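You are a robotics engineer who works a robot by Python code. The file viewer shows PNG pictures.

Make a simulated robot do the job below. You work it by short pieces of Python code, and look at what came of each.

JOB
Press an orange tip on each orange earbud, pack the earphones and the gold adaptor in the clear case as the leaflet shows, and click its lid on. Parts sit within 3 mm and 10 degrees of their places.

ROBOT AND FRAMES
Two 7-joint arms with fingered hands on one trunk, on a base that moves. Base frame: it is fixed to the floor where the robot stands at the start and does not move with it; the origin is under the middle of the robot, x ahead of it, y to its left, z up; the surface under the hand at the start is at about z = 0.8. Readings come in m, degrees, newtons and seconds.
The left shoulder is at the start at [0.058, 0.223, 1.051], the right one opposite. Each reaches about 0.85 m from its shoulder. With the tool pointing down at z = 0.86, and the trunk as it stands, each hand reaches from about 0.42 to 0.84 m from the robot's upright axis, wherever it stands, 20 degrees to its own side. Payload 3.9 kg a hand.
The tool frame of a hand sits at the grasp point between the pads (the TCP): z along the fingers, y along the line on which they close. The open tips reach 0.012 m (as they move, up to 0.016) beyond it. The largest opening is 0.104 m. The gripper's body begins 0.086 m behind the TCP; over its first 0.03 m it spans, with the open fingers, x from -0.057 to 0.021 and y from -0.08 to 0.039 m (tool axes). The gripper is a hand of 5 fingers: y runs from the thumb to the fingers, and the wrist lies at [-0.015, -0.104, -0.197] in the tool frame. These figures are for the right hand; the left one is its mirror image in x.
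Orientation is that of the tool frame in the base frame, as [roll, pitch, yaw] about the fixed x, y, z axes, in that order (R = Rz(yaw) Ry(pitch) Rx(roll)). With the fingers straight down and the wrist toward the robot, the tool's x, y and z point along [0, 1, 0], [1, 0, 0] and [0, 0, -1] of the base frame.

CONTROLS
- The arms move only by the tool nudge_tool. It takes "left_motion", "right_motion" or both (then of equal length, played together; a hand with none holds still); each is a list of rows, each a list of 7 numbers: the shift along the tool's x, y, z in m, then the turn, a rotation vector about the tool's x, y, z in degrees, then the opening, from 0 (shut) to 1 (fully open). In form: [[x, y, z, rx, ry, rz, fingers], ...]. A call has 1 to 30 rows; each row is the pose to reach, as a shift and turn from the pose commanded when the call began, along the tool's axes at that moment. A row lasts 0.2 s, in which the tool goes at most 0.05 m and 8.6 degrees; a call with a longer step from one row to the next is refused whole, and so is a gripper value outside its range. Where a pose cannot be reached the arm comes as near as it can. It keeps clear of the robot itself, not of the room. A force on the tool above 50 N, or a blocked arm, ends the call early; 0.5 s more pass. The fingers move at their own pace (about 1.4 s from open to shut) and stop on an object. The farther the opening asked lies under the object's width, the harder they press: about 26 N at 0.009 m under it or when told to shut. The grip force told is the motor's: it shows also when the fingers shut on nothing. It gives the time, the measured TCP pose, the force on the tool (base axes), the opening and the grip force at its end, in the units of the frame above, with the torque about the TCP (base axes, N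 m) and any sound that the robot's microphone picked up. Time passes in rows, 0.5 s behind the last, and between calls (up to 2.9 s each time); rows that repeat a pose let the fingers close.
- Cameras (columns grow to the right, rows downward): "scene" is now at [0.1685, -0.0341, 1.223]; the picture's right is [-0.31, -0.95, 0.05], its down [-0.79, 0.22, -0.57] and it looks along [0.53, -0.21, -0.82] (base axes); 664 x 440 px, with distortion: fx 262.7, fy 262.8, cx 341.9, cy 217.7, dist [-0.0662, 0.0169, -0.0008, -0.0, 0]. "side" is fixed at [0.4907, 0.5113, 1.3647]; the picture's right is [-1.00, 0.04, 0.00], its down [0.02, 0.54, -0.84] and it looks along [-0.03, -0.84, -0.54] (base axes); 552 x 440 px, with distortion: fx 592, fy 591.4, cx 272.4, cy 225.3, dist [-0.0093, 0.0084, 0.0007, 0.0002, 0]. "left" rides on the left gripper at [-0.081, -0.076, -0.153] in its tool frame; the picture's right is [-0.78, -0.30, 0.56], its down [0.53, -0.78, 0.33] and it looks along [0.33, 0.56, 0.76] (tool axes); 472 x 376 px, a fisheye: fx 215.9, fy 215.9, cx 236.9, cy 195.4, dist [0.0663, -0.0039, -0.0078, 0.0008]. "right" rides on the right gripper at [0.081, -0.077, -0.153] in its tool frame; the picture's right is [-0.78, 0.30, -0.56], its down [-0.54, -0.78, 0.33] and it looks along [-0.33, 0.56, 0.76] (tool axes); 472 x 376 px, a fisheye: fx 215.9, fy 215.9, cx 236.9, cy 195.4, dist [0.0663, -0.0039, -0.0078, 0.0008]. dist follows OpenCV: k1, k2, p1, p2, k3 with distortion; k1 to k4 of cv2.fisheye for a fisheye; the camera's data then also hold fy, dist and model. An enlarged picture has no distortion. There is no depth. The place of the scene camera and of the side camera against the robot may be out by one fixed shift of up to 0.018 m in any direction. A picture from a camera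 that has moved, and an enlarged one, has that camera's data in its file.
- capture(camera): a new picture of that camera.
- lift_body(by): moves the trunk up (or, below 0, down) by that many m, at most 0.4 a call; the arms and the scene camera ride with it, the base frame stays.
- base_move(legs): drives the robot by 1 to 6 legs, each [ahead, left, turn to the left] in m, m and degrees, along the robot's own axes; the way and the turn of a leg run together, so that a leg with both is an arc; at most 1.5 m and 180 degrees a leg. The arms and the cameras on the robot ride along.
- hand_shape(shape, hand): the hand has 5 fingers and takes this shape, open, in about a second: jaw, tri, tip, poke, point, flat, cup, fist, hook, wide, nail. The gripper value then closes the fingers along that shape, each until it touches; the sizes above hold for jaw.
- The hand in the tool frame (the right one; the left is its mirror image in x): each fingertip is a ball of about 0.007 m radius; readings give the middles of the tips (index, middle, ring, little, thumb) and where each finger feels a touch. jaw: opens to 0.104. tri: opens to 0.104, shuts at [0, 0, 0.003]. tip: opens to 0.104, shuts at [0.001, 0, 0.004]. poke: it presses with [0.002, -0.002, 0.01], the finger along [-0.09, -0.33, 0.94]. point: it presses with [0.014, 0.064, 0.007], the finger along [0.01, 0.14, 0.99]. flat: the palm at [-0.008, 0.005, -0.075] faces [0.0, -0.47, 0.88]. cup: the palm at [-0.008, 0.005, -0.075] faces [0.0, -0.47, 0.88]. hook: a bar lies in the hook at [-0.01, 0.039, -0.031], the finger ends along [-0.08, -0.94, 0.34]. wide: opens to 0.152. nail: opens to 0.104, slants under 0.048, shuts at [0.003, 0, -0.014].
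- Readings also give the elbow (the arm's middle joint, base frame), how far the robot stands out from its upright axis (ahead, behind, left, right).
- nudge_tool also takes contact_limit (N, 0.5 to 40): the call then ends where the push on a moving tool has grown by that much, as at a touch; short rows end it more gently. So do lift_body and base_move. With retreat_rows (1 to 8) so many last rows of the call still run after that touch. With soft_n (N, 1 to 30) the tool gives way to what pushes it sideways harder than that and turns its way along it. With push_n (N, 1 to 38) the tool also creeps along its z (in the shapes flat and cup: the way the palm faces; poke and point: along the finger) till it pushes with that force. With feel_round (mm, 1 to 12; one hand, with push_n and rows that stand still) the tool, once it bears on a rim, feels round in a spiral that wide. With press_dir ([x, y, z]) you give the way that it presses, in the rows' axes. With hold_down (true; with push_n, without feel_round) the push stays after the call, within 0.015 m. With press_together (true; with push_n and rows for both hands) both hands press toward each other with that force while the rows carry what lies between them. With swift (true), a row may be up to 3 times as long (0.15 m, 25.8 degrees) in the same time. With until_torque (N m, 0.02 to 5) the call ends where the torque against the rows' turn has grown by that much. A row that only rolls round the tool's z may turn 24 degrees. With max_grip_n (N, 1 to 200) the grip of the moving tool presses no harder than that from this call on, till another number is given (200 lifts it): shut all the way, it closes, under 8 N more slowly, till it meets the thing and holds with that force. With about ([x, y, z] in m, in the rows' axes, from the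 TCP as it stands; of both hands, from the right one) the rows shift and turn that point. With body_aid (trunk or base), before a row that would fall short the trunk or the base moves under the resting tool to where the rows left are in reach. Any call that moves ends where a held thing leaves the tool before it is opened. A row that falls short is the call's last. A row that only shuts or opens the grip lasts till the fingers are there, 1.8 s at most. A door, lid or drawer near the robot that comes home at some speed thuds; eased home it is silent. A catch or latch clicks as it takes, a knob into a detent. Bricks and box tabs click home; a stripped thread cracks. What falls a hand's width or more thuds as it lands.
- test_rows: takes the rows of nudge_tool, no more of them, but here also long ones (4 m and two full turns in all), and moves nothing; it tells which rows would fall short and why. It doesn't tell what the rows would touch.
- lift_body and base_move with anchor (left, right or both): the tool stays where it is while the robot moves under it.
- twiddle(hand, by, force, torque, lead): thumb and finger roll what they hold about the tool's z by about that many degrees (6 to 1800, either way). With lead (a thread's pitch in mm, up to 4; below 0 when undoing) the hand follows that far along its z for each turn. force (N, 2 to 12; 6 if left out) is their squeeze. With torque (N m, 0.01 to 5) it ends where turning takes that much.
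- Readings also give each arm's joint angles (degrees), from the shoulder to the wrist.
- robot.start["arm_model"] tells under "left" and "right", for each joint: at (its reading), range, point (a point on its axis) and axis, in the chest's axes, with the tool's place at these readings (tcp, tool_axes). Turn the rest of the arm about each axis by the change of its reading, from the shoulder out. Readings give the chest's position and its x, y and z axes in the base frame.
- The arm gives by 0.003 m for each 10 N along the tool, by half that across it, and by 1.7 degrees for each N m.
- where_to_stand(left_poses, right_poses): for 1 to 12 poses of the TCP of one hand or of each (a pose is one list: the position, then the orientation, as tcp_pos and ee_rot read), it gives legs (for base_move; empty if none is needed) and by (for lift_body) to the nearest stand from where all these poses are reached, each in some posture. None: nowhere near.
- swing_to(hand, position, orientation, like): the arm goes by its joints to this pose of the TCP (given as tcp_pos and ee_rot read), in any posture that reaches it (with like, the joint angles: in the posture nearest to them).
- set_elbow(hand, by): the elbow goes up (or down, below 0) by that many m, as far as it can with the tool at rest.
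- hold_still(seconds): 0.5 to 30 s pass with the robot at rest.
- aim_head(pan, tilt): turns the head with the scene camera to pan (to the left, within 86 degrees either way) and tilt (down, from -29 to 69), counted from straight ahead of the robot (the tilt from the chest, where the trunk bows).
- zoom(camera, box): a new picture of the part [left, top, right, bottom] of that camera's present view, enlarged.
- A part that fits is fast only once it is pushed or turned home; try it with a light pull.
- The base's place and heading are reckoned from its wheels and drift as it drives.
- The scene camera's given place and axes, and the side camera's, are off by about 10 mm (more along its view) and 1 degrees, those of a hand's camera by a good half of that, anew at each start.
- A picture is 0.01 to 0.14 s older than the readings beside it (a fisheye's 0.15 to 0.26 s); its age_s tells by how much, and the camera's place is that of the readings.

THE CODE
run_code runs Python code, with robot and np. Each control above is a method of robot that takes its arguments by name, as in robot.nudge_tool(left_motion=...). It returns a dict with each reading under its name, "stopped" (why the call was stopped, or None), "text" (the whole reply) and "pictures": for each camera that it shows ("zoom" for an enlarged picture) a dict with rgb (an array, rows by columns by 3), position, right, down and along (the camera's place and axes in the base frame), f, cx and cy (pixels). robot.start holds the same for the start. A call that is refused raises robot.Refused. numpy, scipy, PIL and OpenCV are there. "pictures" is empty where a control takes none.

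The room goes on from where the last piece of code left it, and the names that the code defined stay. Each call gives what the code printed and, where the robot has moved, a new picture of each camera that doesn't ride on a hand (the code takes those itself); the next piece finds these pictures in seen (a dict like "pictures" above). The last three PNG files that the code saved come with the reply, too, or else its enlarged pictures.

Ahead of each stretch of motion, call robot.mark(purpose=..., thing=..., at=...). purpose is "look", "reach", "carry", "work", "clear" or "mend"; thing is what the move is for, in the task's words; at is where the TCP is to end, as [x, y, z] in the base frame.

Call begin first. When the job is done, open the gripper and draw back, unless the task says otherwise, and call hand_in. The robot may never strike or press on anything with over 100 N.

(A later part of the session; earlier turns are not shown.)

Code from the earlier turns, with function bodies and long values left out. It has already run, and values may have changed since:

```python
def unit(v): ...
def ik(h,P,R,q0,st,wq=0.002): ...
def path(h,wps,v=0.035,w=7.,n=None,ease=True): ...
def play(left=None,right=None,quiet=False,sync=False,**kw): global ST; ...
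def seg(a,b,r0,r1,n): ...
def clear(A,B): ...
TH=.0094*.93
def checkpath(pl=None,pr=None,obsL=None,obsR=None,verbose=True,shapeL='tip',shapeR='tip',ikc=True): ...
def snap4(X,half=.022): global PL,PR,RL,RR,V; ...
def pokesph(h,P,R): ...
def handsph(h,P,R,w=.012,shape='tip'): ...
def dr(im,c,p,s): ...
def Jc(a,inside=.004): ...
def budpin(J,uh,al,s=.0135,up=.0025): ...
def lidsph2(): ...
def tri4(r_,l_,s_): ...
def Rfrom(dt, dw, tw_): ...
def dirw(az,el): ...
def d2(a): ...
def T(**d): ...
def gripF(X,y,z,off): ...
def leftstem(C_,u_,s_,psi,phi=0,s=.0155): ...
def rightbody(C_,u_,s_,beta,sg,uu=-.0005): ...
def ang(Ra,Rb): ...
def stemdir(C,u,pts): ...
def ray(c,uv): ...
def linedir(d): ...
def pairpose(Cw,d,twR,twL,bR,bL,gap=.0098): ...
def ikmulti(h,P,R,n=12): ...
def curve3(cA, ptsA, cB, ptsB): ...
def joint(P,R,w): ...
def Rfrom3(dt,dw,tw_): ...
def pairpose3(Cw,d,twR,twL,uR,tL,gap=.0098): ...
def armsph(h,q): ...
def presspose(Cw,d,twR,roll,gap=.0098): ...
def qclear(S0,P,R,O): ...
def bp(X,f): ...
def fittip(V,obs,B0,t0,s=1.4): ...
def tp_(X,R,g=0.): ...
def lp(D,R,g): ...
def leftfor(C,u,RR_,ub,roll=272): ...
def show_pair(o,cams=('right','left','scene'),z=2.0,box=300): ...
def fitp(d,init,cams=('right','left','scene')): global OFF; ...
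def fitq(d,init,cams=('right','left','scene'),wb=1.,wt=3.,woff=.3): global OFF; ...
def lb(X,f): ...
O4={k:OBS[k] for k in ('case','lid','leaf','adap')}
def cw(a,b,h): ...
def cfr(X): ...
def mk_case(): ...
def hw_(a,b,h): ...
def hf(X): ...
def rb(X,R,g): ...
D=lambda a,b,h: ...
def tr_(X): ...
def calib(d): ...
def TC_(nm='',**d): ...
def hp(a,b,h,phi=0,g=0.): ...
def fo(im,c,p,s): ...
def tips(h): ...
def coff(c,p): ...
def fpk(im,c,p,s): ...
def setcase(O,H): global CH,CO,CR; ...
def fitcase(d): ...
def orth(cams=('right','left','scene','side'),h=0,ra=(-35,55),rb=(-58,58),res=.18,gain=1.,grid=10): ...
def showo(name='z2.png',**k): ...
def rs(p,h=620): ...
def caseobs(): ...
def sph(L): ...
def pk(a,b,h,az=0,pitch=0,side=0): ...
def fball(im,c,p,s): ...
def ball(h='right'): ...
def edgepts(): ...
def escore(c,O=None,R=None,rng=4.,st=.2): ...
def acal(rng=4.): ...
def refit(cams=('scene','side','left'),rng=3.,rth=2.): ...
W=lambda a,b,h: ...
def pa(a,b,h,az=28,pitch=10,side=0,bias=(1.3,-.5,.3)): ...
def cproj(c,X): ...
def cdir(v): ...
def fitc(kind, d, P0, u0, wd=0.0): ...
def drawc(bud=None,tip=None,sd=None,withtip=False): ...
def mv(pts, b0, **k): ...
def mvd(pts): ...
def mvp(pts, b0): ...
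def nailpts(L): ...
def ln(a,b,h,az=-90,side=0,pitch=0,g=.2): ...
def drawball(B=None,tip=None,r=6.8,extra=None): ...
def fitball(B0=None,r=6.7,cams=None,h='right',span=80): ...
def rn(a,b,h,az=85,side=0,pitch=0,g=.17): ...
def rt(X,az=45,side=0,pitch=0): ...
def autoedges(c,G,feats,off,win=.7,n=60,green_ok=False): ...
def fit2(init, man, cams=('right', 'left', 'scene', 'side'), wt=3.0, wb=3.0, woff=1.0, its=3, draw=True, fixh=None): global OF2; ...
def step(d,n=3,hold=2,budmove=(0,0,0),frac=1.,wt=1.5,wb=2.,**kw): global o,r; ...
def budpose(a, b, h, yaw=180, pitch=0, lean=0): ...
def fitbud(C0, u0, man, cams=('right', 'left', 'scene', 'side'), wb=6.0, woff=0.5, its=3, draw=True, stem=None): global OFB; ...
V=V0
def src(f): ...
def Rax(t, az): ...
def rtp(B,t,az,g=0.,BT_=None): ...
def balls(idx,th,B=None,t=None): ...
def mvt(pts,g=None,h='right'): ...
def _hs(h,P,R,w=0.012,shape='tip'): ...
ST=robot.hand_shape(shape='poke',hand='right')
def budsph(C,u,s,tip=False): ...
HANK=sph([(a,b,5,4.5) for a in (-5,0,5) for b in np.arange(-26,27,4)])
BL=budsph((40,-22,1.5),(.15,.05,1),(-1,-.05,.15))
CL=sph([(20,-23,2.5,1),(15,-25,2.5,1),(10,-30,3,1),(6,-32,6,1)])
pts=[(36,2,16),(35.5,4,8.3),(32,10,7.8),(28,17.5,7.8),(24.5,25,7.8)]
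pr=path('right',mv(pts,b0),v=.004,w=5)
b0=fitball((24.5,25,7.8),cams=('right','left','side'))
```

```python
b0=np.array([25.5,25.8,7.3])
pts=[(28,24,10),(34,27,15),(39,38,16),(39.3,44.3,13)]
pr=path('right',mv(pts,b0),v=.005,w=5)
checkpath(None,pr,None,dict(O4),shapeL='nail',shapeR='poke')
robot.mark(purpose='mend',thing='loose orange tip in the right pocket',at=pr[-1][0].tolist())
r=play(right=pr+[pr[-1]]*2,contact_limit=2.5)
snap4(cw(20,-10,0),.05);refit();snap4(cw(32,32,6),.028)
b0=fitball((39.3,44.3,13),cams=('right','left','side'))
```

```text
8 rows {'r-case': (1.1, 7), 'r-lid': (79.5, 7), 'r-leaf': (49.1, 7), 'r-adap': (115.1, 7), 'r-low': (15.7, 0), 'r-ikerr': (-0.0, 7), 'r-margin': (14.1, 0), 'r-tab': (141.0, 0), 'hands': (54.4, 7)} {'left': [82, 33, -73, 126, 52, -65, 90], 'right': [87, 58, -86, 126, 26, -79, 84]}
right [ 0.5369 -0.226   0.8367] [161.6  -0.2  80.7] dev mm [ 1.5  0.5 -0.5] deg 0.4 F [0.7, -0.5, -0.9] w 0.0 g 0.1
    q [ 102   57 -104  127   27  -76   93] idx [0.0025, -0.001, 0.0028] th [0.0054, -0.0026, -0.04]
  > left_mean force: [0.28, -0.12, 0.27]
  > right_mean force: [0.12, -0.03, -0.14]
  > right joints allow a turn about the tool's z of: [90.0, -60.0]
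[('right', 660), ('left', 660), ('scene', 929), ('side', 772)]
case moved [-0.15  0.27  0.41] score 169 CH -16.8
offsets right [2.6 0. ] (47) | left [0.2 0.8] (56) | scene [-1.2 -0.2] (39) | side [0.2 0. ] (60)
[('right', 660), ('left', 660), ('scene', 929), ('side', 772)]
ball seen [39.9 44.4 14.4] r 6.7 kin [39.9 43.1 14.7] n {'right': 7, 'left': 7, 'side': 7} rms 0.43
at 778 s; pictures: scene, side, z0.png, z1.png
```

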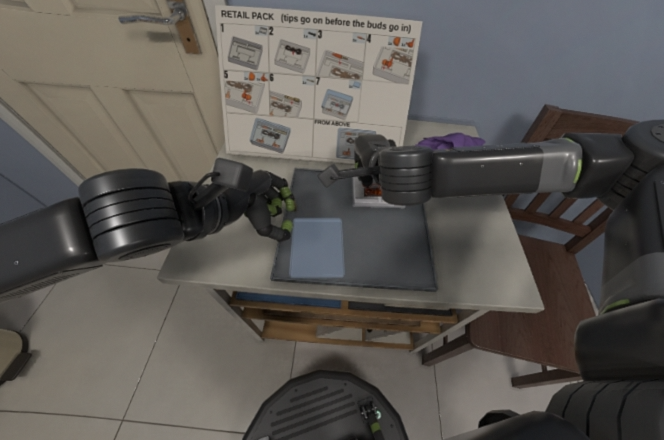

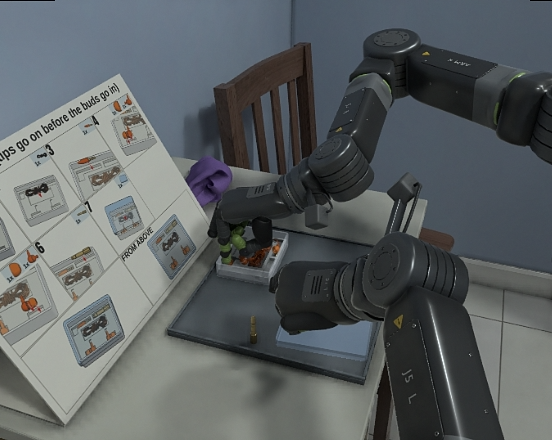

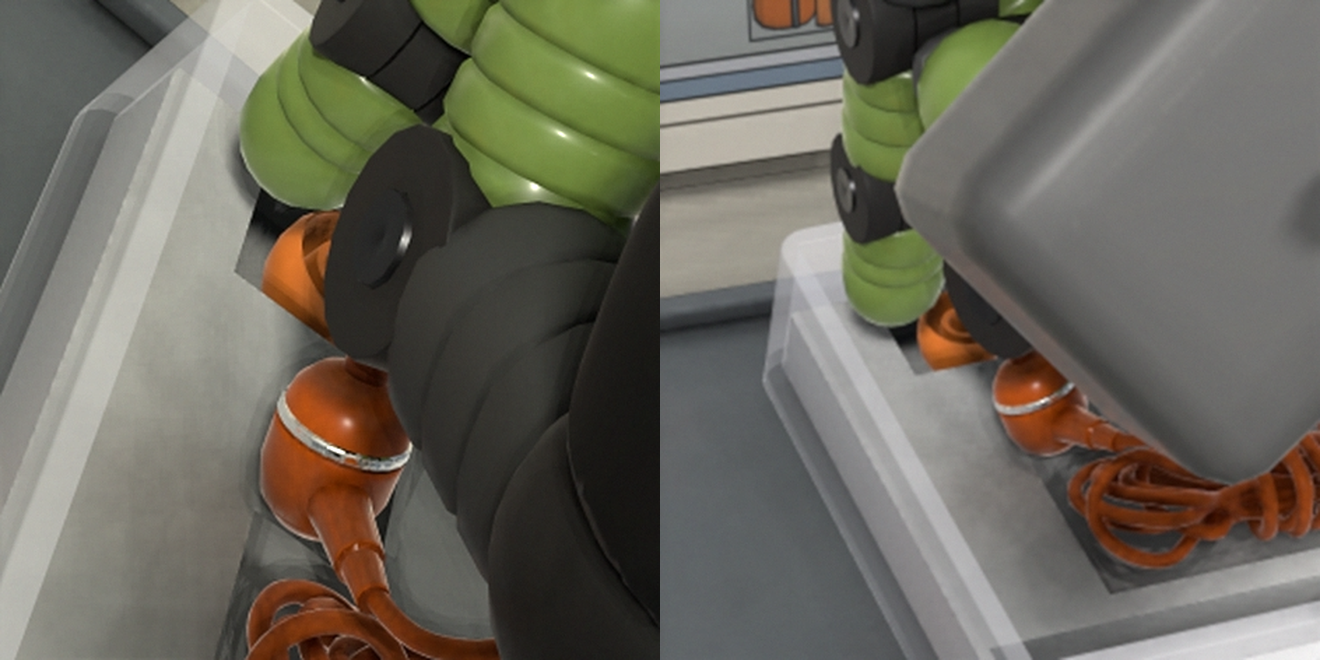

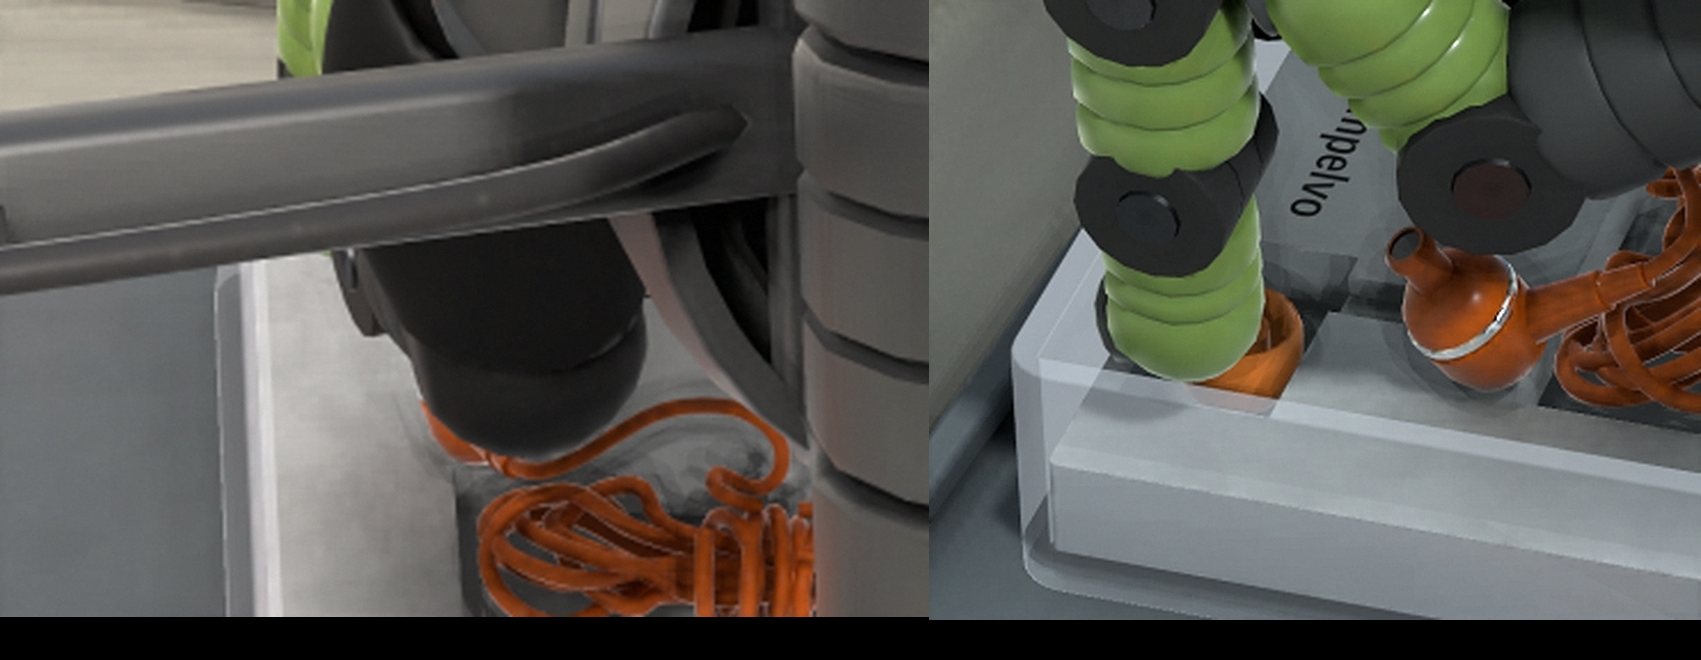

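```python
pts=[(39.5,43.8,9.3),(39.4,40,8.4),(39.4,33,8.3)]
pr=path('right',mv(pts,b0),v=.0028,w=5)
r=play(right=pr+[pr[-1]],contact_limit=2.2)
snap4(cw(36,26,4),.024)
b0=fitball((39.4,33,8.3),cams=('right','left','side'))
```

```text
right [ 0.531  -0.2371  0.8302] [161.6  -0.3  80.7] dev mm [-0.6  0.2 -1. ] deg 0.5 F [0.4, 0.5, -0.7] w 0.0 g 0.0
    q [ 101   59 -104  128   25  -74   92] idx [0.0025, -0.001, 0.0028] th [0.0054, -0.0026, -0.04]
  > right joints allow a turn about the tool's z of: [90.0, -60.0]
[('right', 660), ('left', 660), ('scene', 929), ('side', 772)]
ball seen [31.3 35.8 11.4] r 6.7 kin [36.8 32.5  8.4] n {'right': 4, 'left': 1, 'side': 2} rms 0.35
at 780 s; pictures: scene, side, z0.png, z1.png
```

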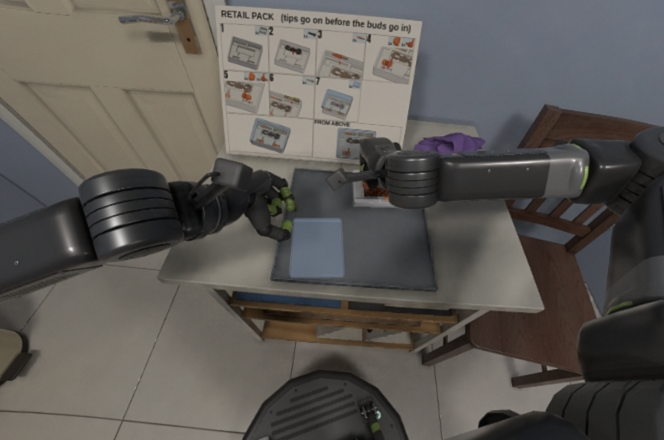

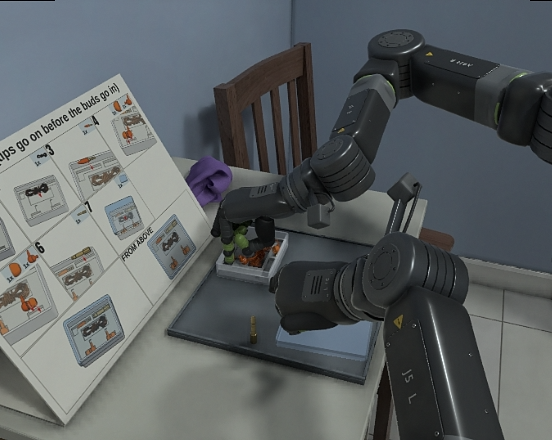

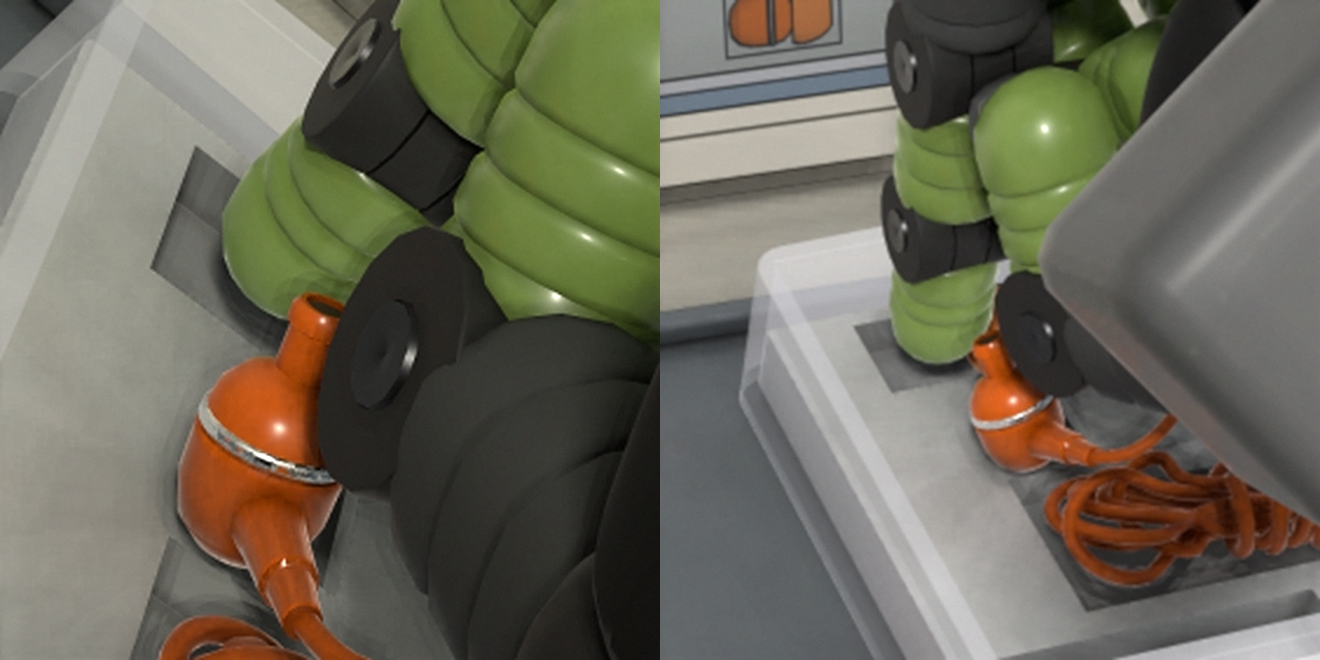

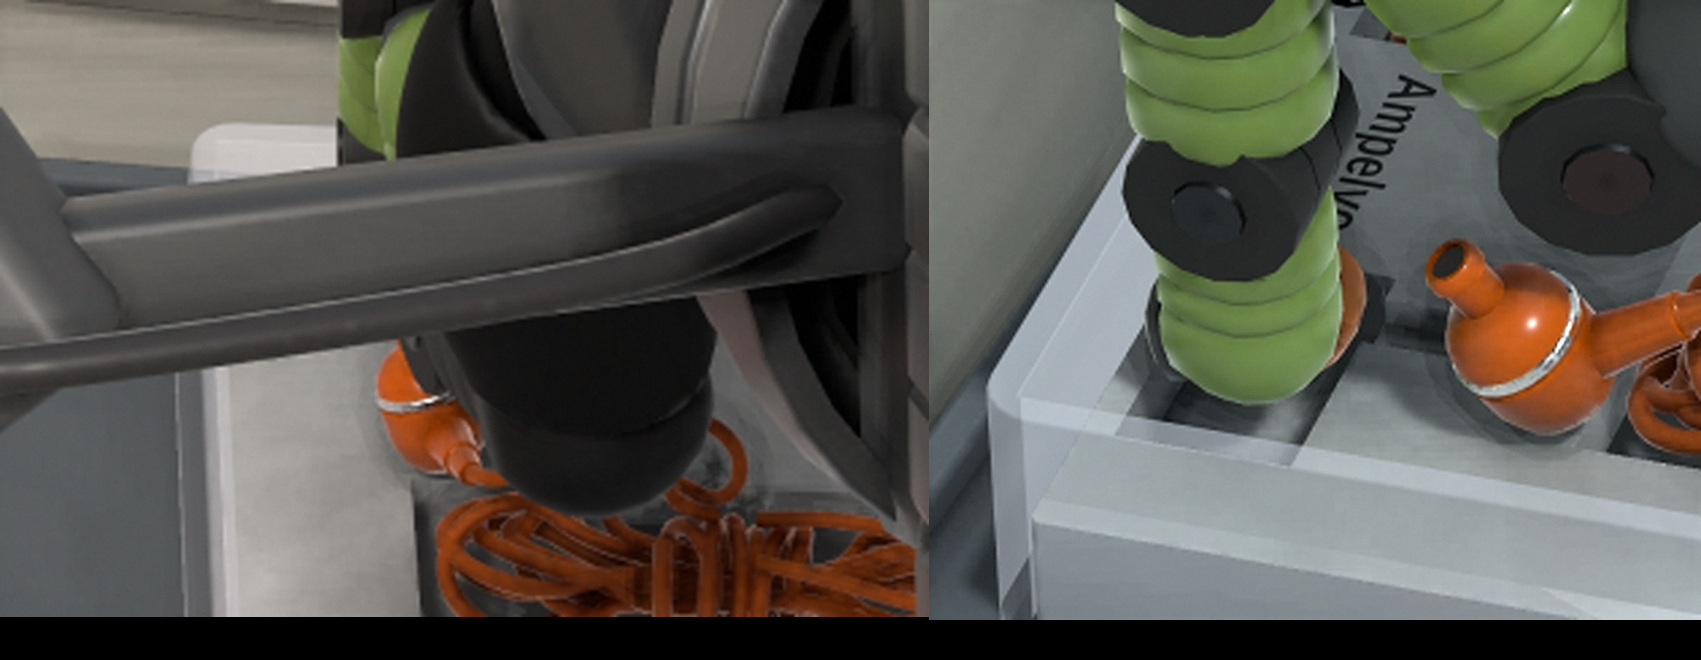

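```python
b0=cfr(TC_('ball',right=(305,235),left=(945,312),side=(1250,318)))
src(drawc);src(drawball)
drawc(tip=(cw(39.3,21.8,3.0),cdir((0,0,-1))))
```

```text
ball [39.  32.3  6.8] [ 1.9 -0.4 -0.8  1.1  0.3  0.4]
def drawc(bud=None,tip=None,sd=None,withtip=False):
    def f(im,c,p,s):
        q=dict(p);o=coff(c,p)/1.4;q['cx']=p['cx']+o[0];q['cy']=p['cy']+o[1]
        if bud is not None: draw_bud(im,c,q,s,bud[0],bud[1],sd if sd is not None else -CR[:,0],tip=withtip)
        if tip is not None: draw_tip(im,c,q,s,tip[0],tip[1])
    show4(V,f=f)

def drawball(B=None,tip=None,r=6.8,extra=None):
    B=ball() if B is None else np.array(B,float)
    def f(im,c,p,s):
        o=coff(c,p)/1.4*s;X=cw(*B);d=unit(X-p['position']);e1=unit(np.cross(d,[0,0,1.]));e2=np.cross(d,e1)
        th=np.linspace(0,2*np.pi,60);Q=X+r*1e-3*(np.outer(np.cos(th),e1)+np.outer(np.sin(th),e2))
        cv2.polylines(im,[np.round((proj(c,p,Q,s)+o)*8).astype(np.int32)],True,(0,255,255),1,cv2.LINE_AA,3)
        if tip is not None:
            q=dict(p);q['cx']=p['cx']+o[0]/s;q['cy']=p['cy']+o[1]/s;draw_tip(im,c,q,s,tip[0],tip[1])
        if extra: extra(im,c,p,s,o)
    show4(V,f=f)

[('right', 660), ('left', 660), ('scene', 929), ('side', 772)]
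at 780 s; pictures: z0.png, z1.png
```

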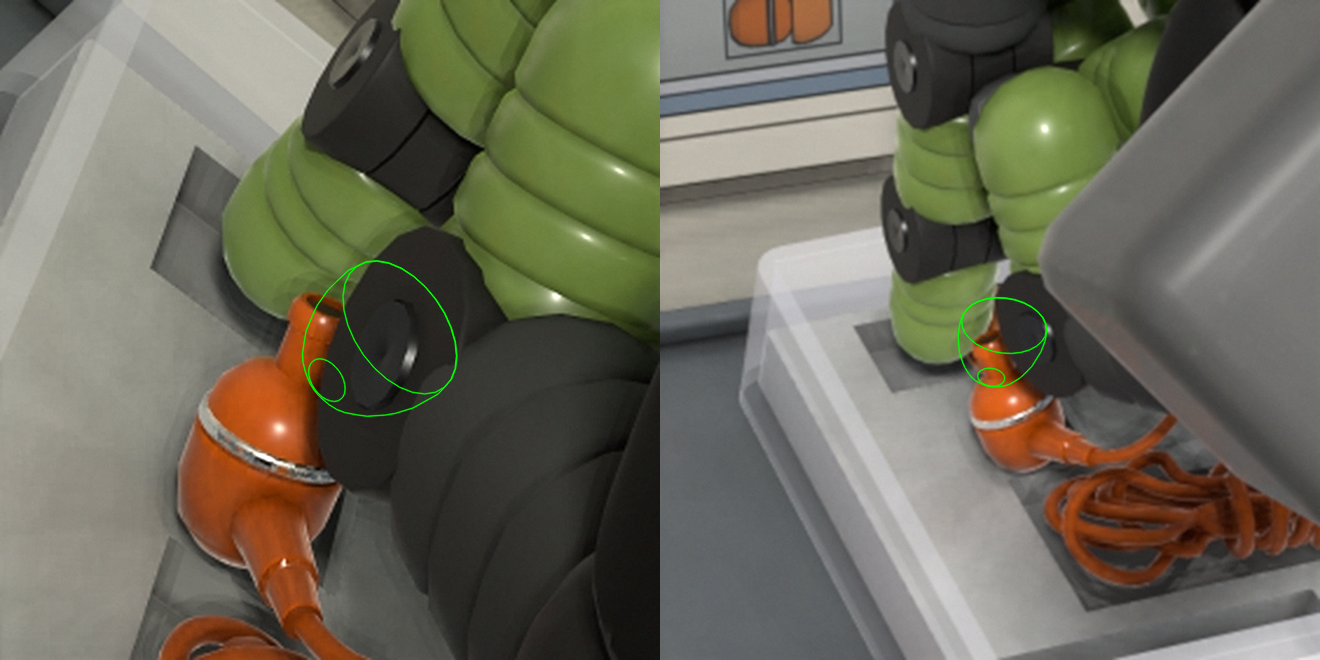

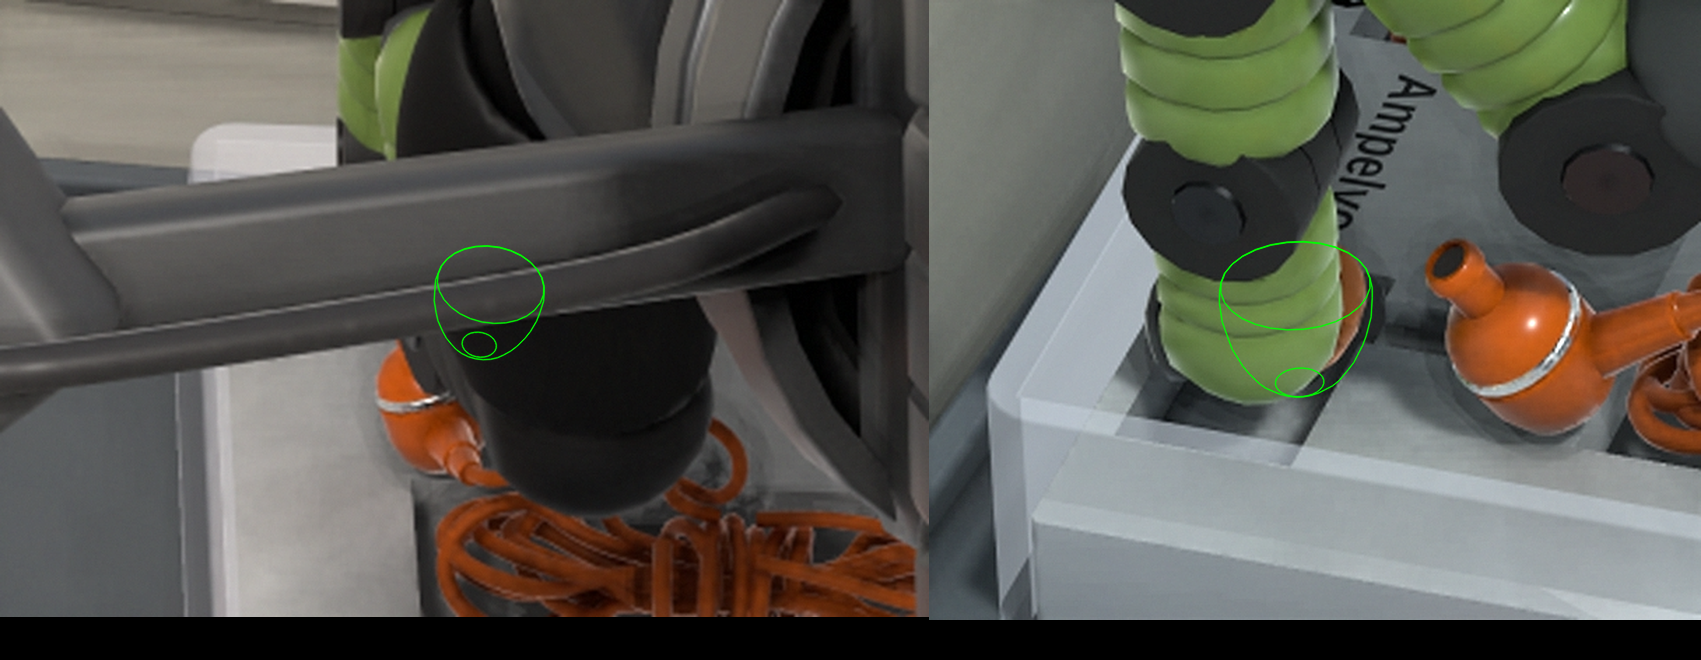

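```python
def occl(S,X,cam):
    O=V[cam]['position'];d=unit(O-X);w=S[:,:3]-X;t=np.clip(w@d,0,np.linalg.norm(O-X)-.03);return float((np.linalg.norm(w-np.outer(t,d),axis=1)-S[:,3]).min()*1e3)
def camarm(P,R):
    E=np.array(seg((.08,-.085,-.165),(.0,-.11,-.21),.012,.012,6)+seg((-.015,-.104,-.197),(-.02,-.16,-.30),.045,.045,4));return np.c_[P+E[:,:3]@R.T,E[:,3]]
for az in (5,25,40,55,70):
    for pt in (8,18):
        out=[]
        for B,T_ in (((39.5,32.5,7.3),(39.5,21.5,2)),((39.5,25,16),(39.5,18.5,5)),((39.5,15,18.3),(39.5,13,6))):
            P,R,_=pk(*B,az,pt);S=np.vstack([handsph('right',P,R,.02,'poke'),camarm(P,R)])
            out.append([round(occl(S,cw(*T_),c)) for c in ('left','scene','side')])
        q,e1,e2,m=ik('right',P,R,np.array(ST['right_joint angles']),ST)
        print(az,pt,out,'ik',round(e1,1),round(m),'leaf %.0f'%clear(S,O4['leaf'])[0])
```

```text
5 8 [[1, -3, -2], [2, 2, -2], [2, 2, 1]] ik 0.0 22 leaf 45
5 18 [[-16, -10, -3], [-7, -11, -2], [1, -12, 1]] ik 0.0 16 leaf 49
25 8 [[3, -3, -3], [1, 0, -2], [1, 1, 1]] ik 0.0 24 leaf 37
25 18 [[3, -17, -3], [1, -16, -2], [1, -9, 1]] ik 0.0 18 leaf 44
40 8 [[2, 3, -3], [1, 2, -2], [1, 1, 1]] ik 0.0 28 leaf 32
40 18 [[2, 2, -4], [1, 2, -2], [1, 1, 1]] ik 0.0 24 leaf 38
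55 8 [[2, 4, -4], [0, 2, -3], [1, 1, 1]] ik 0.0 35 leaf 29
55 18 [[2, 4, -4], [0, 2, -3], [1, 1, 1]] ik 0.0 31 leaf 33
70 8 [[2, 4, -4], [0, 2, -3], [1, 1, 1]] ik 0.0 42 leaf 29
70 18 [[2, 4, -5], [0, 2, -3], [1, 1, 1]] ik 0.0 41 leaf 33
at 780 s; pictures: none, as the robot has not moved
```

```python
b0=np.array([39,32.5,7.2])
pr=path('right',mvp([(39,34,8.8,10,17.5),(39,34.5,9.2,45,14)],b0),v=.003,w=6)
checkpath(None,pr,None,dict(O4),shapeL='nail',shapeR='poke')
r=play(right=pr+[pr[-1]]*2,contact_limit=2.5)
snap4(cw(20,-10,0),.05);refit();snap4(cw(38,24,5),.022)
b0=fitball((39,34.5,9.2),cams=('right','left','scene','side'));drawball(b0,r=6.7)
```

```text
8 rows {'r-case': (3.1, 0), 'r-lid': (83.0, 0), 'r-leaf': (32.5, 7), 'r-adap': (121.5, 0), 'r-low': (14.6, 0), 'r-ikerr': (-0.0, 7), 'r-margin': (17.2, 0), 'r-tab': (142.0, 0), 'hands': (66.6, 0)} {'left': [82, 33, -73, 126, 52, -65, 90], 'right': [77, 70, -72, 116, 61, -42, 26]}
right [ 0.5341 -0.2332  0.8331] [165.6  -0.1 118. ] dev mm [ 0.8  2.6 -0.1] deg 0.4 F [-0.4, 0.0, -0.3] w 0.0 g 0.1
    q [ 111   69 -113  117   57  -31   40] idx [0.0025, -0.001, 0.0028] th [0.0054, -0.0026, -0.04]
  > left_mean force: [0.35, -0.2, -0.11]
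  > right_mean force: [0.1, -0.09, -0.08]
  > right joints allow a turn about the tool's z of: [140.0, 0.0]
[('right', 660), ('left', 660), ('scene', 929), ('side', 772)]
case moved [ 0.13 -0.4  -0.34] score 226 CH -17.2
offsets right [ 1.  -2.6] (63) | left [0.  0.4] (67) | scene [-1.4  0. ] (75) | side [0.  0.2] (71)
[('right', 660), ('left', 660), ('scene', 929), ('side', 772)]
ball seen [39.1 33.6  8.3] r 6.7 kin [39.6 35.5  9.2] n {'right': 5, 'left': 3, 'scene': 5, 'side': 7} rms 0.27
[('right', 660), ('left', 660), ('scene', 929), ('side', 772)]
at 782 s; pictures: scene, side, z0.png, z1.png
```

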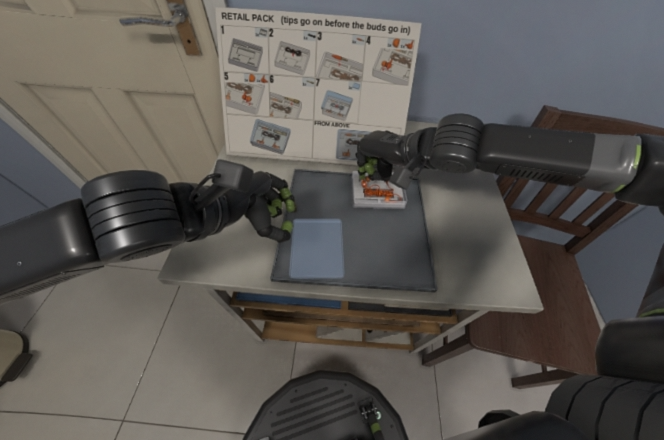

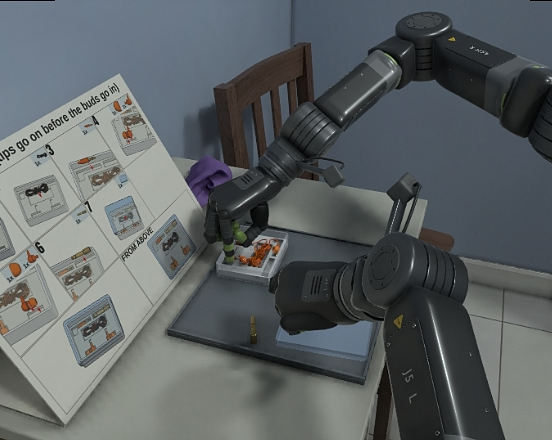

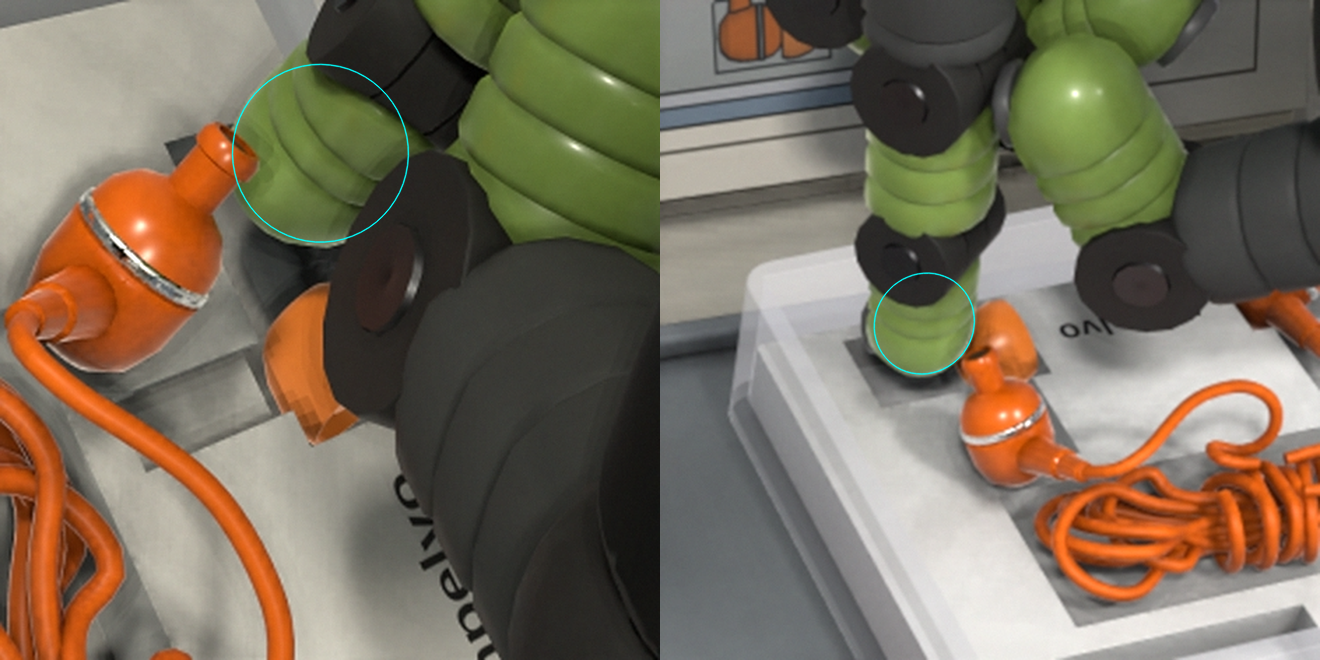

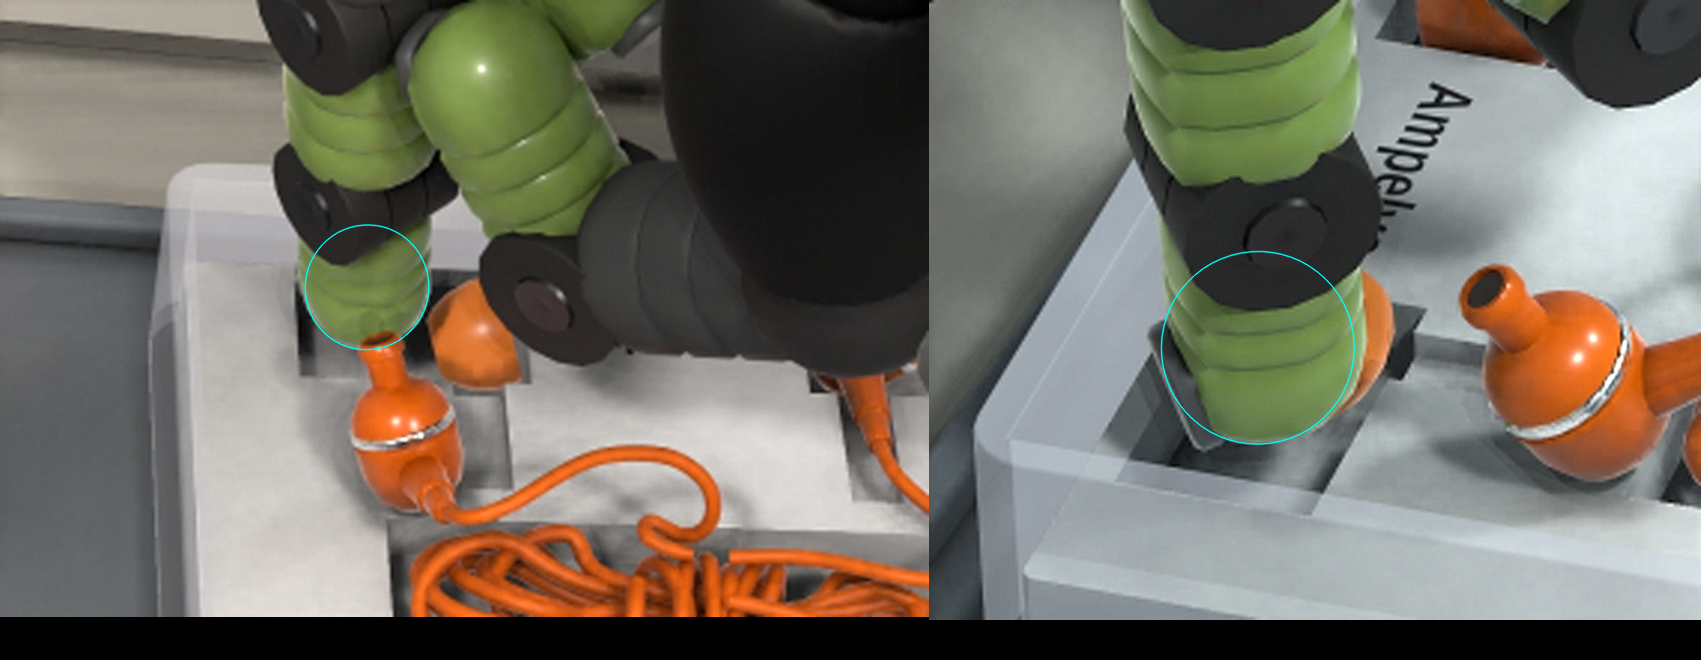

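```python
tp=fitc('tip',{'right':{'sil':[(327,284),(300,292),(278,315),(264,345),(272,385),(290,412),(312,445)],'basering':[(335,435),(358,420)]},
'left':{'sil':[(978,305),(995,300),(1012,308),(1027,328),(1036,352),(1036,372)]},
'scene':{'sil':[(428,322),(440,298),(462,282),(478,279),(433,355),(450,378),(475,389),(505,387)],'basering':[(520,381),(518,360)]},
'side':{'sil':[(1365,272),(1385,292),(1395,325),(1388,360),(1365,392),(1340,412)]}},(39.5,18,1),(0,.94,-.35))
print('c',cfr(tp[0]+tp[1]*.00274),'hole',cfr(tp[0]+tp[1]*TH));drawball(b0,tip=tp,r=6.7)
```

```text
tip [41.  16.8  0.4] [-0.088  0.936 -0.341] rms 2.31
c [40.7 19.4 -0.6] hole [40.2 25.  -2.6]
[('right', 660), ('left', 660), ('scene', 929), ('side', 772)]
at 782 s; pictures: z0.png, z1.png
```

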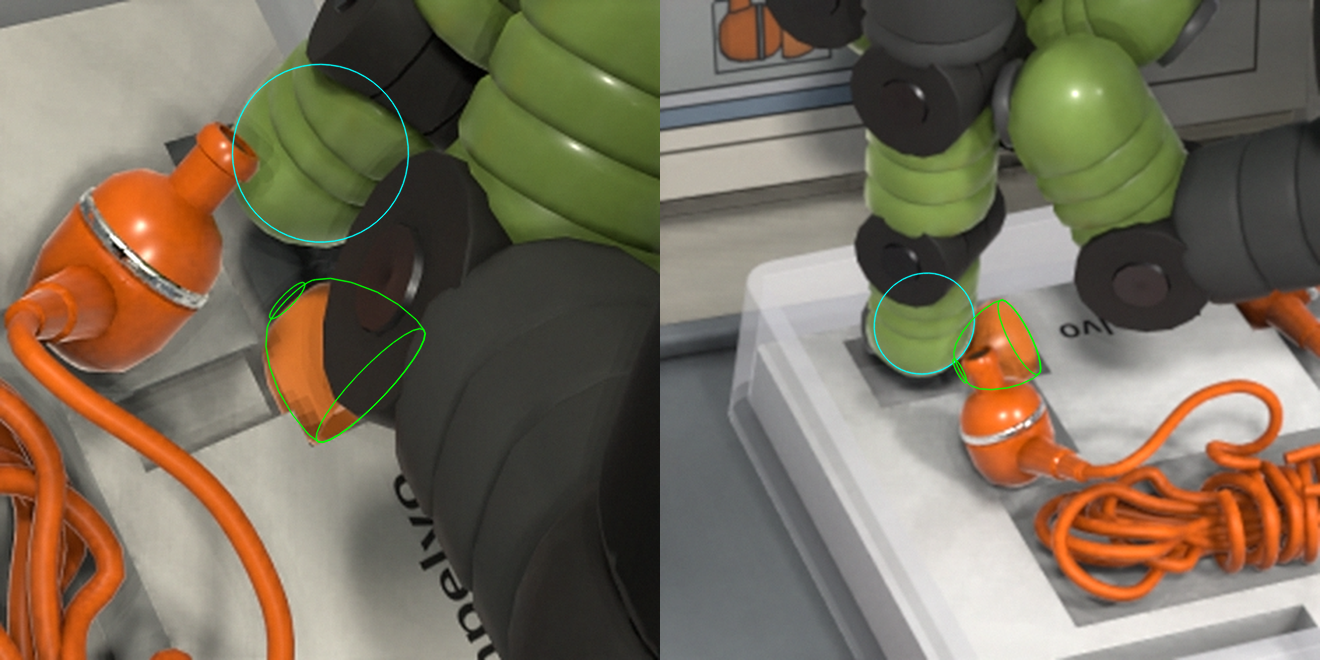

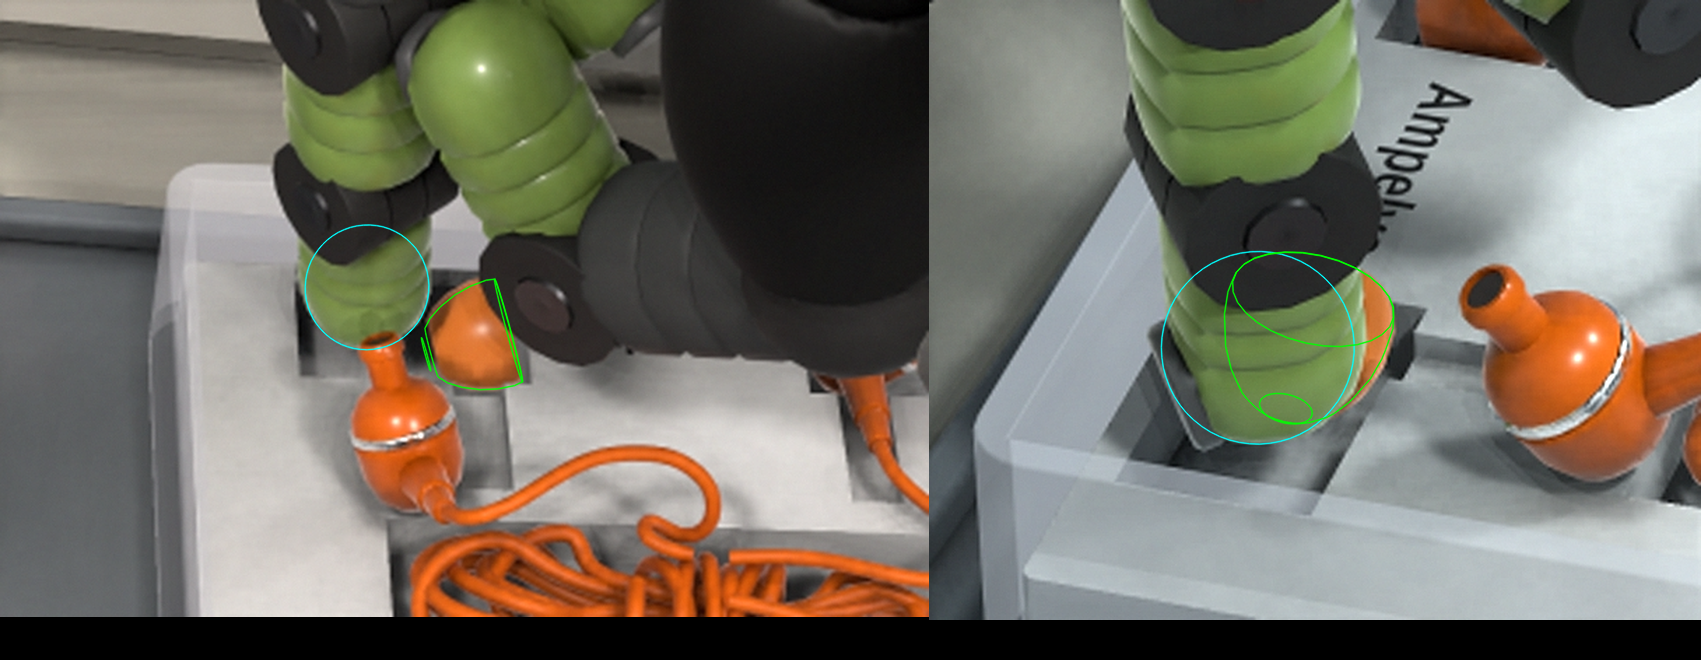

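```python
EB=15.5
def arc(ths,rho,a=40.): return [(a,EB+rho*np.cos(np.radians(t)),rho*np.sin(np.radians(t))) for t in ths]
pts=[(39.9,33,5.6),(40,31.6,4.6),(40,30.0,4.9)]
pr=path('right',mv(pts,b0),v=.0016,w=5)
r=play(right=pr+[pr[-1]]*2,contact_limit=2.5)
snap4(cw(38,22,5),.022)
b0=fitball(pts[-1],cams=('right','left','scene','side'));drawball(b0,r=6.7)
```

```text
right [ 0.5333 -0.2375  0.8284] [165.6   0.  118. ] dev mm [ 0.2  1.9 -1.4] deg 0.4 F [0.4, 0.1, 0.0] w 0.0 g 0.0
    q [ 110   69 -113  117   57  -30   39] idx [0.0025, -0.001, 0.0028] th [0.0054, -0.0026, -0.04]
  > left_mean force: [0.42, 0.0, 0.45]
  > right_mean force: [0.13, -0.09, -0.08]
  > right joints allow a turn about the tool's z of: [140.0, 0.0]
[('right', 660), ('left', 660), ('scene', 929), ('side', 772)]
ball seen [39.2 29.   5.4] r 6.7 kin [38.1 31.8  7.3] n {'right': 7, 'left': 0, 'scene': 4, 'side': 7} rms 0.72
[('right', 660), ('left', 660), ('scene', 929), ('side', 772)]
at 784 s; pictures: scene, side, z0.png, z1.png
```

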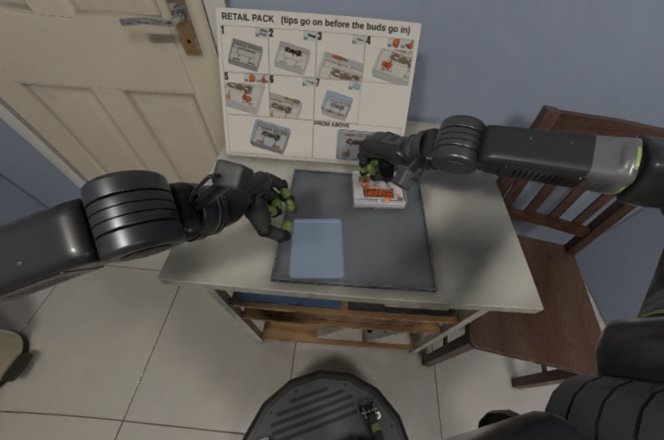

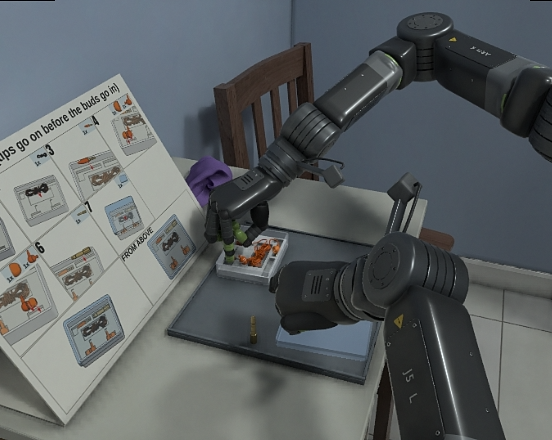

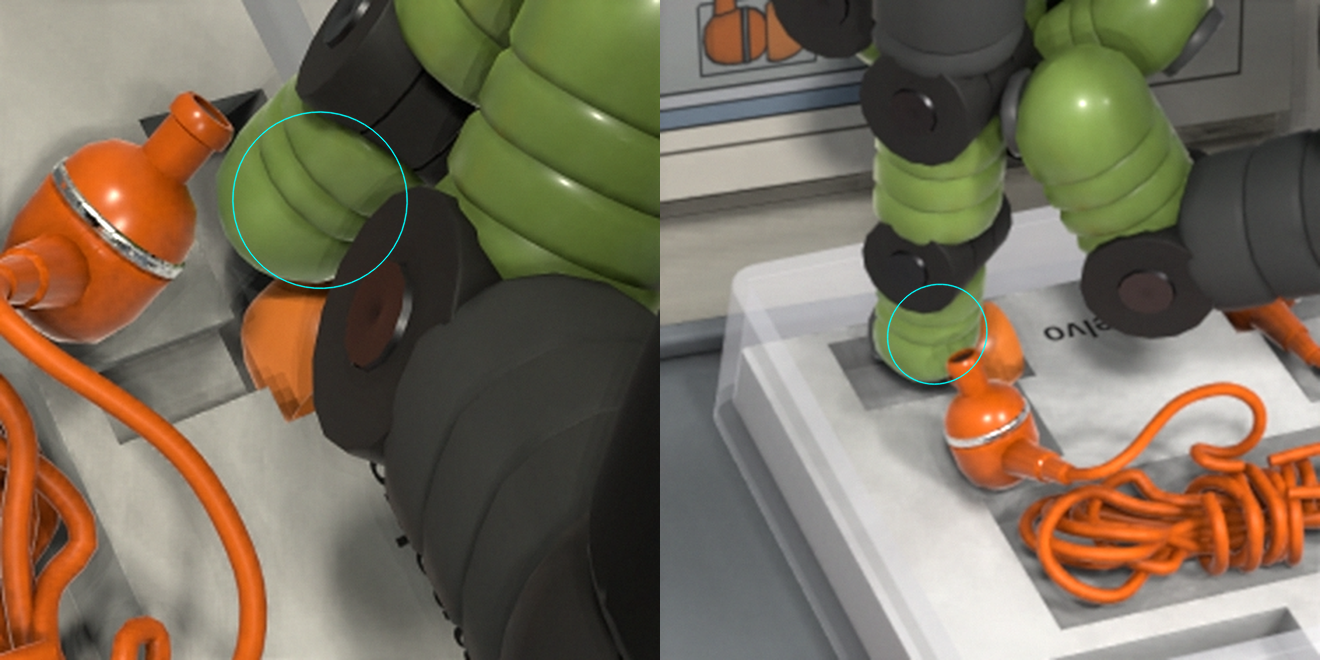

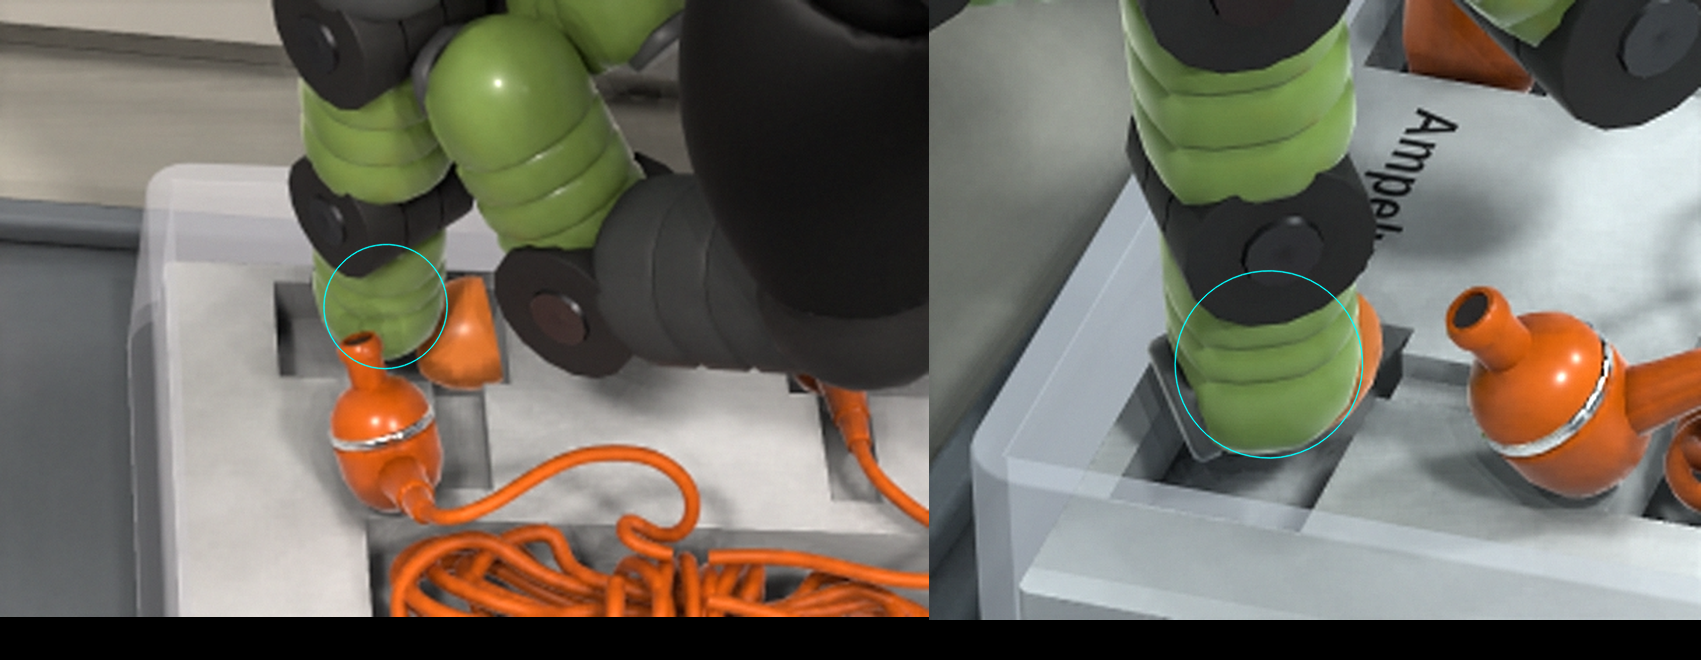

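```python
b0=np.array([39.7,29.7,5.3])
pts=[(39.9,29.2,5.9)]+arc((32,45),14.6)
pr=path('right',mv(pts,b0),v=.0014,w=5)
r=play(right=pr+[pr[-1]]*2,contact_limit=3)
snap4(cw(20,-10,0),.05);refit();snap4(cw(38,20,5),.022)
b0=fitball(pts[-1],cams=('right','left','scene','side'));drawball(b0,r=6.7)
```

```text
right [ 0.5337 -0.2422  0.8331] [165.6   0.  118. ] dev mm [ 1.4  1.  -1.7] deg 0.4 F [0.4, -0.1, -1.0] w 0.0 g 0.0
    q [ 111   70 -113  117   59  -31   37] idx [0.0025, -0.001, 0.0028] th [0.0054, -0.0026, -0.04]
  > left_mean force: [-0.16, -0.03, 0.0]
  > right_mean force: [0.13, 0.38, -0.08]
  > right joints allow a turn about the tool's z of: [140.0, 0.0]
[('right', 660), ('left', 660), ('scene', 929), ('side', 772)]
case moved [-0.02  0.17 -0.07] score 238 CH -17.2
offsets right [ 0.8 -1.6] (61) | left [-0.2  0.6] (69) | scene [-1.  0.] (81) | side [-0.2  0.2] (72)
[('right', 660), ('left', 660), ('scene', 929), ('side', 772)]
ball seen [39.8 26.4 10.5] r 6.7 kin [40.  27.4 11.1] n {'right': 10, 'left': 4, 'scene': 10, 'side': 3} rms 0.22
[('right', 660), ('left', 660), ('scene', 929), ('side', 772)]
at 785 s; pictures: scene, side, z0.png, z1.png
```

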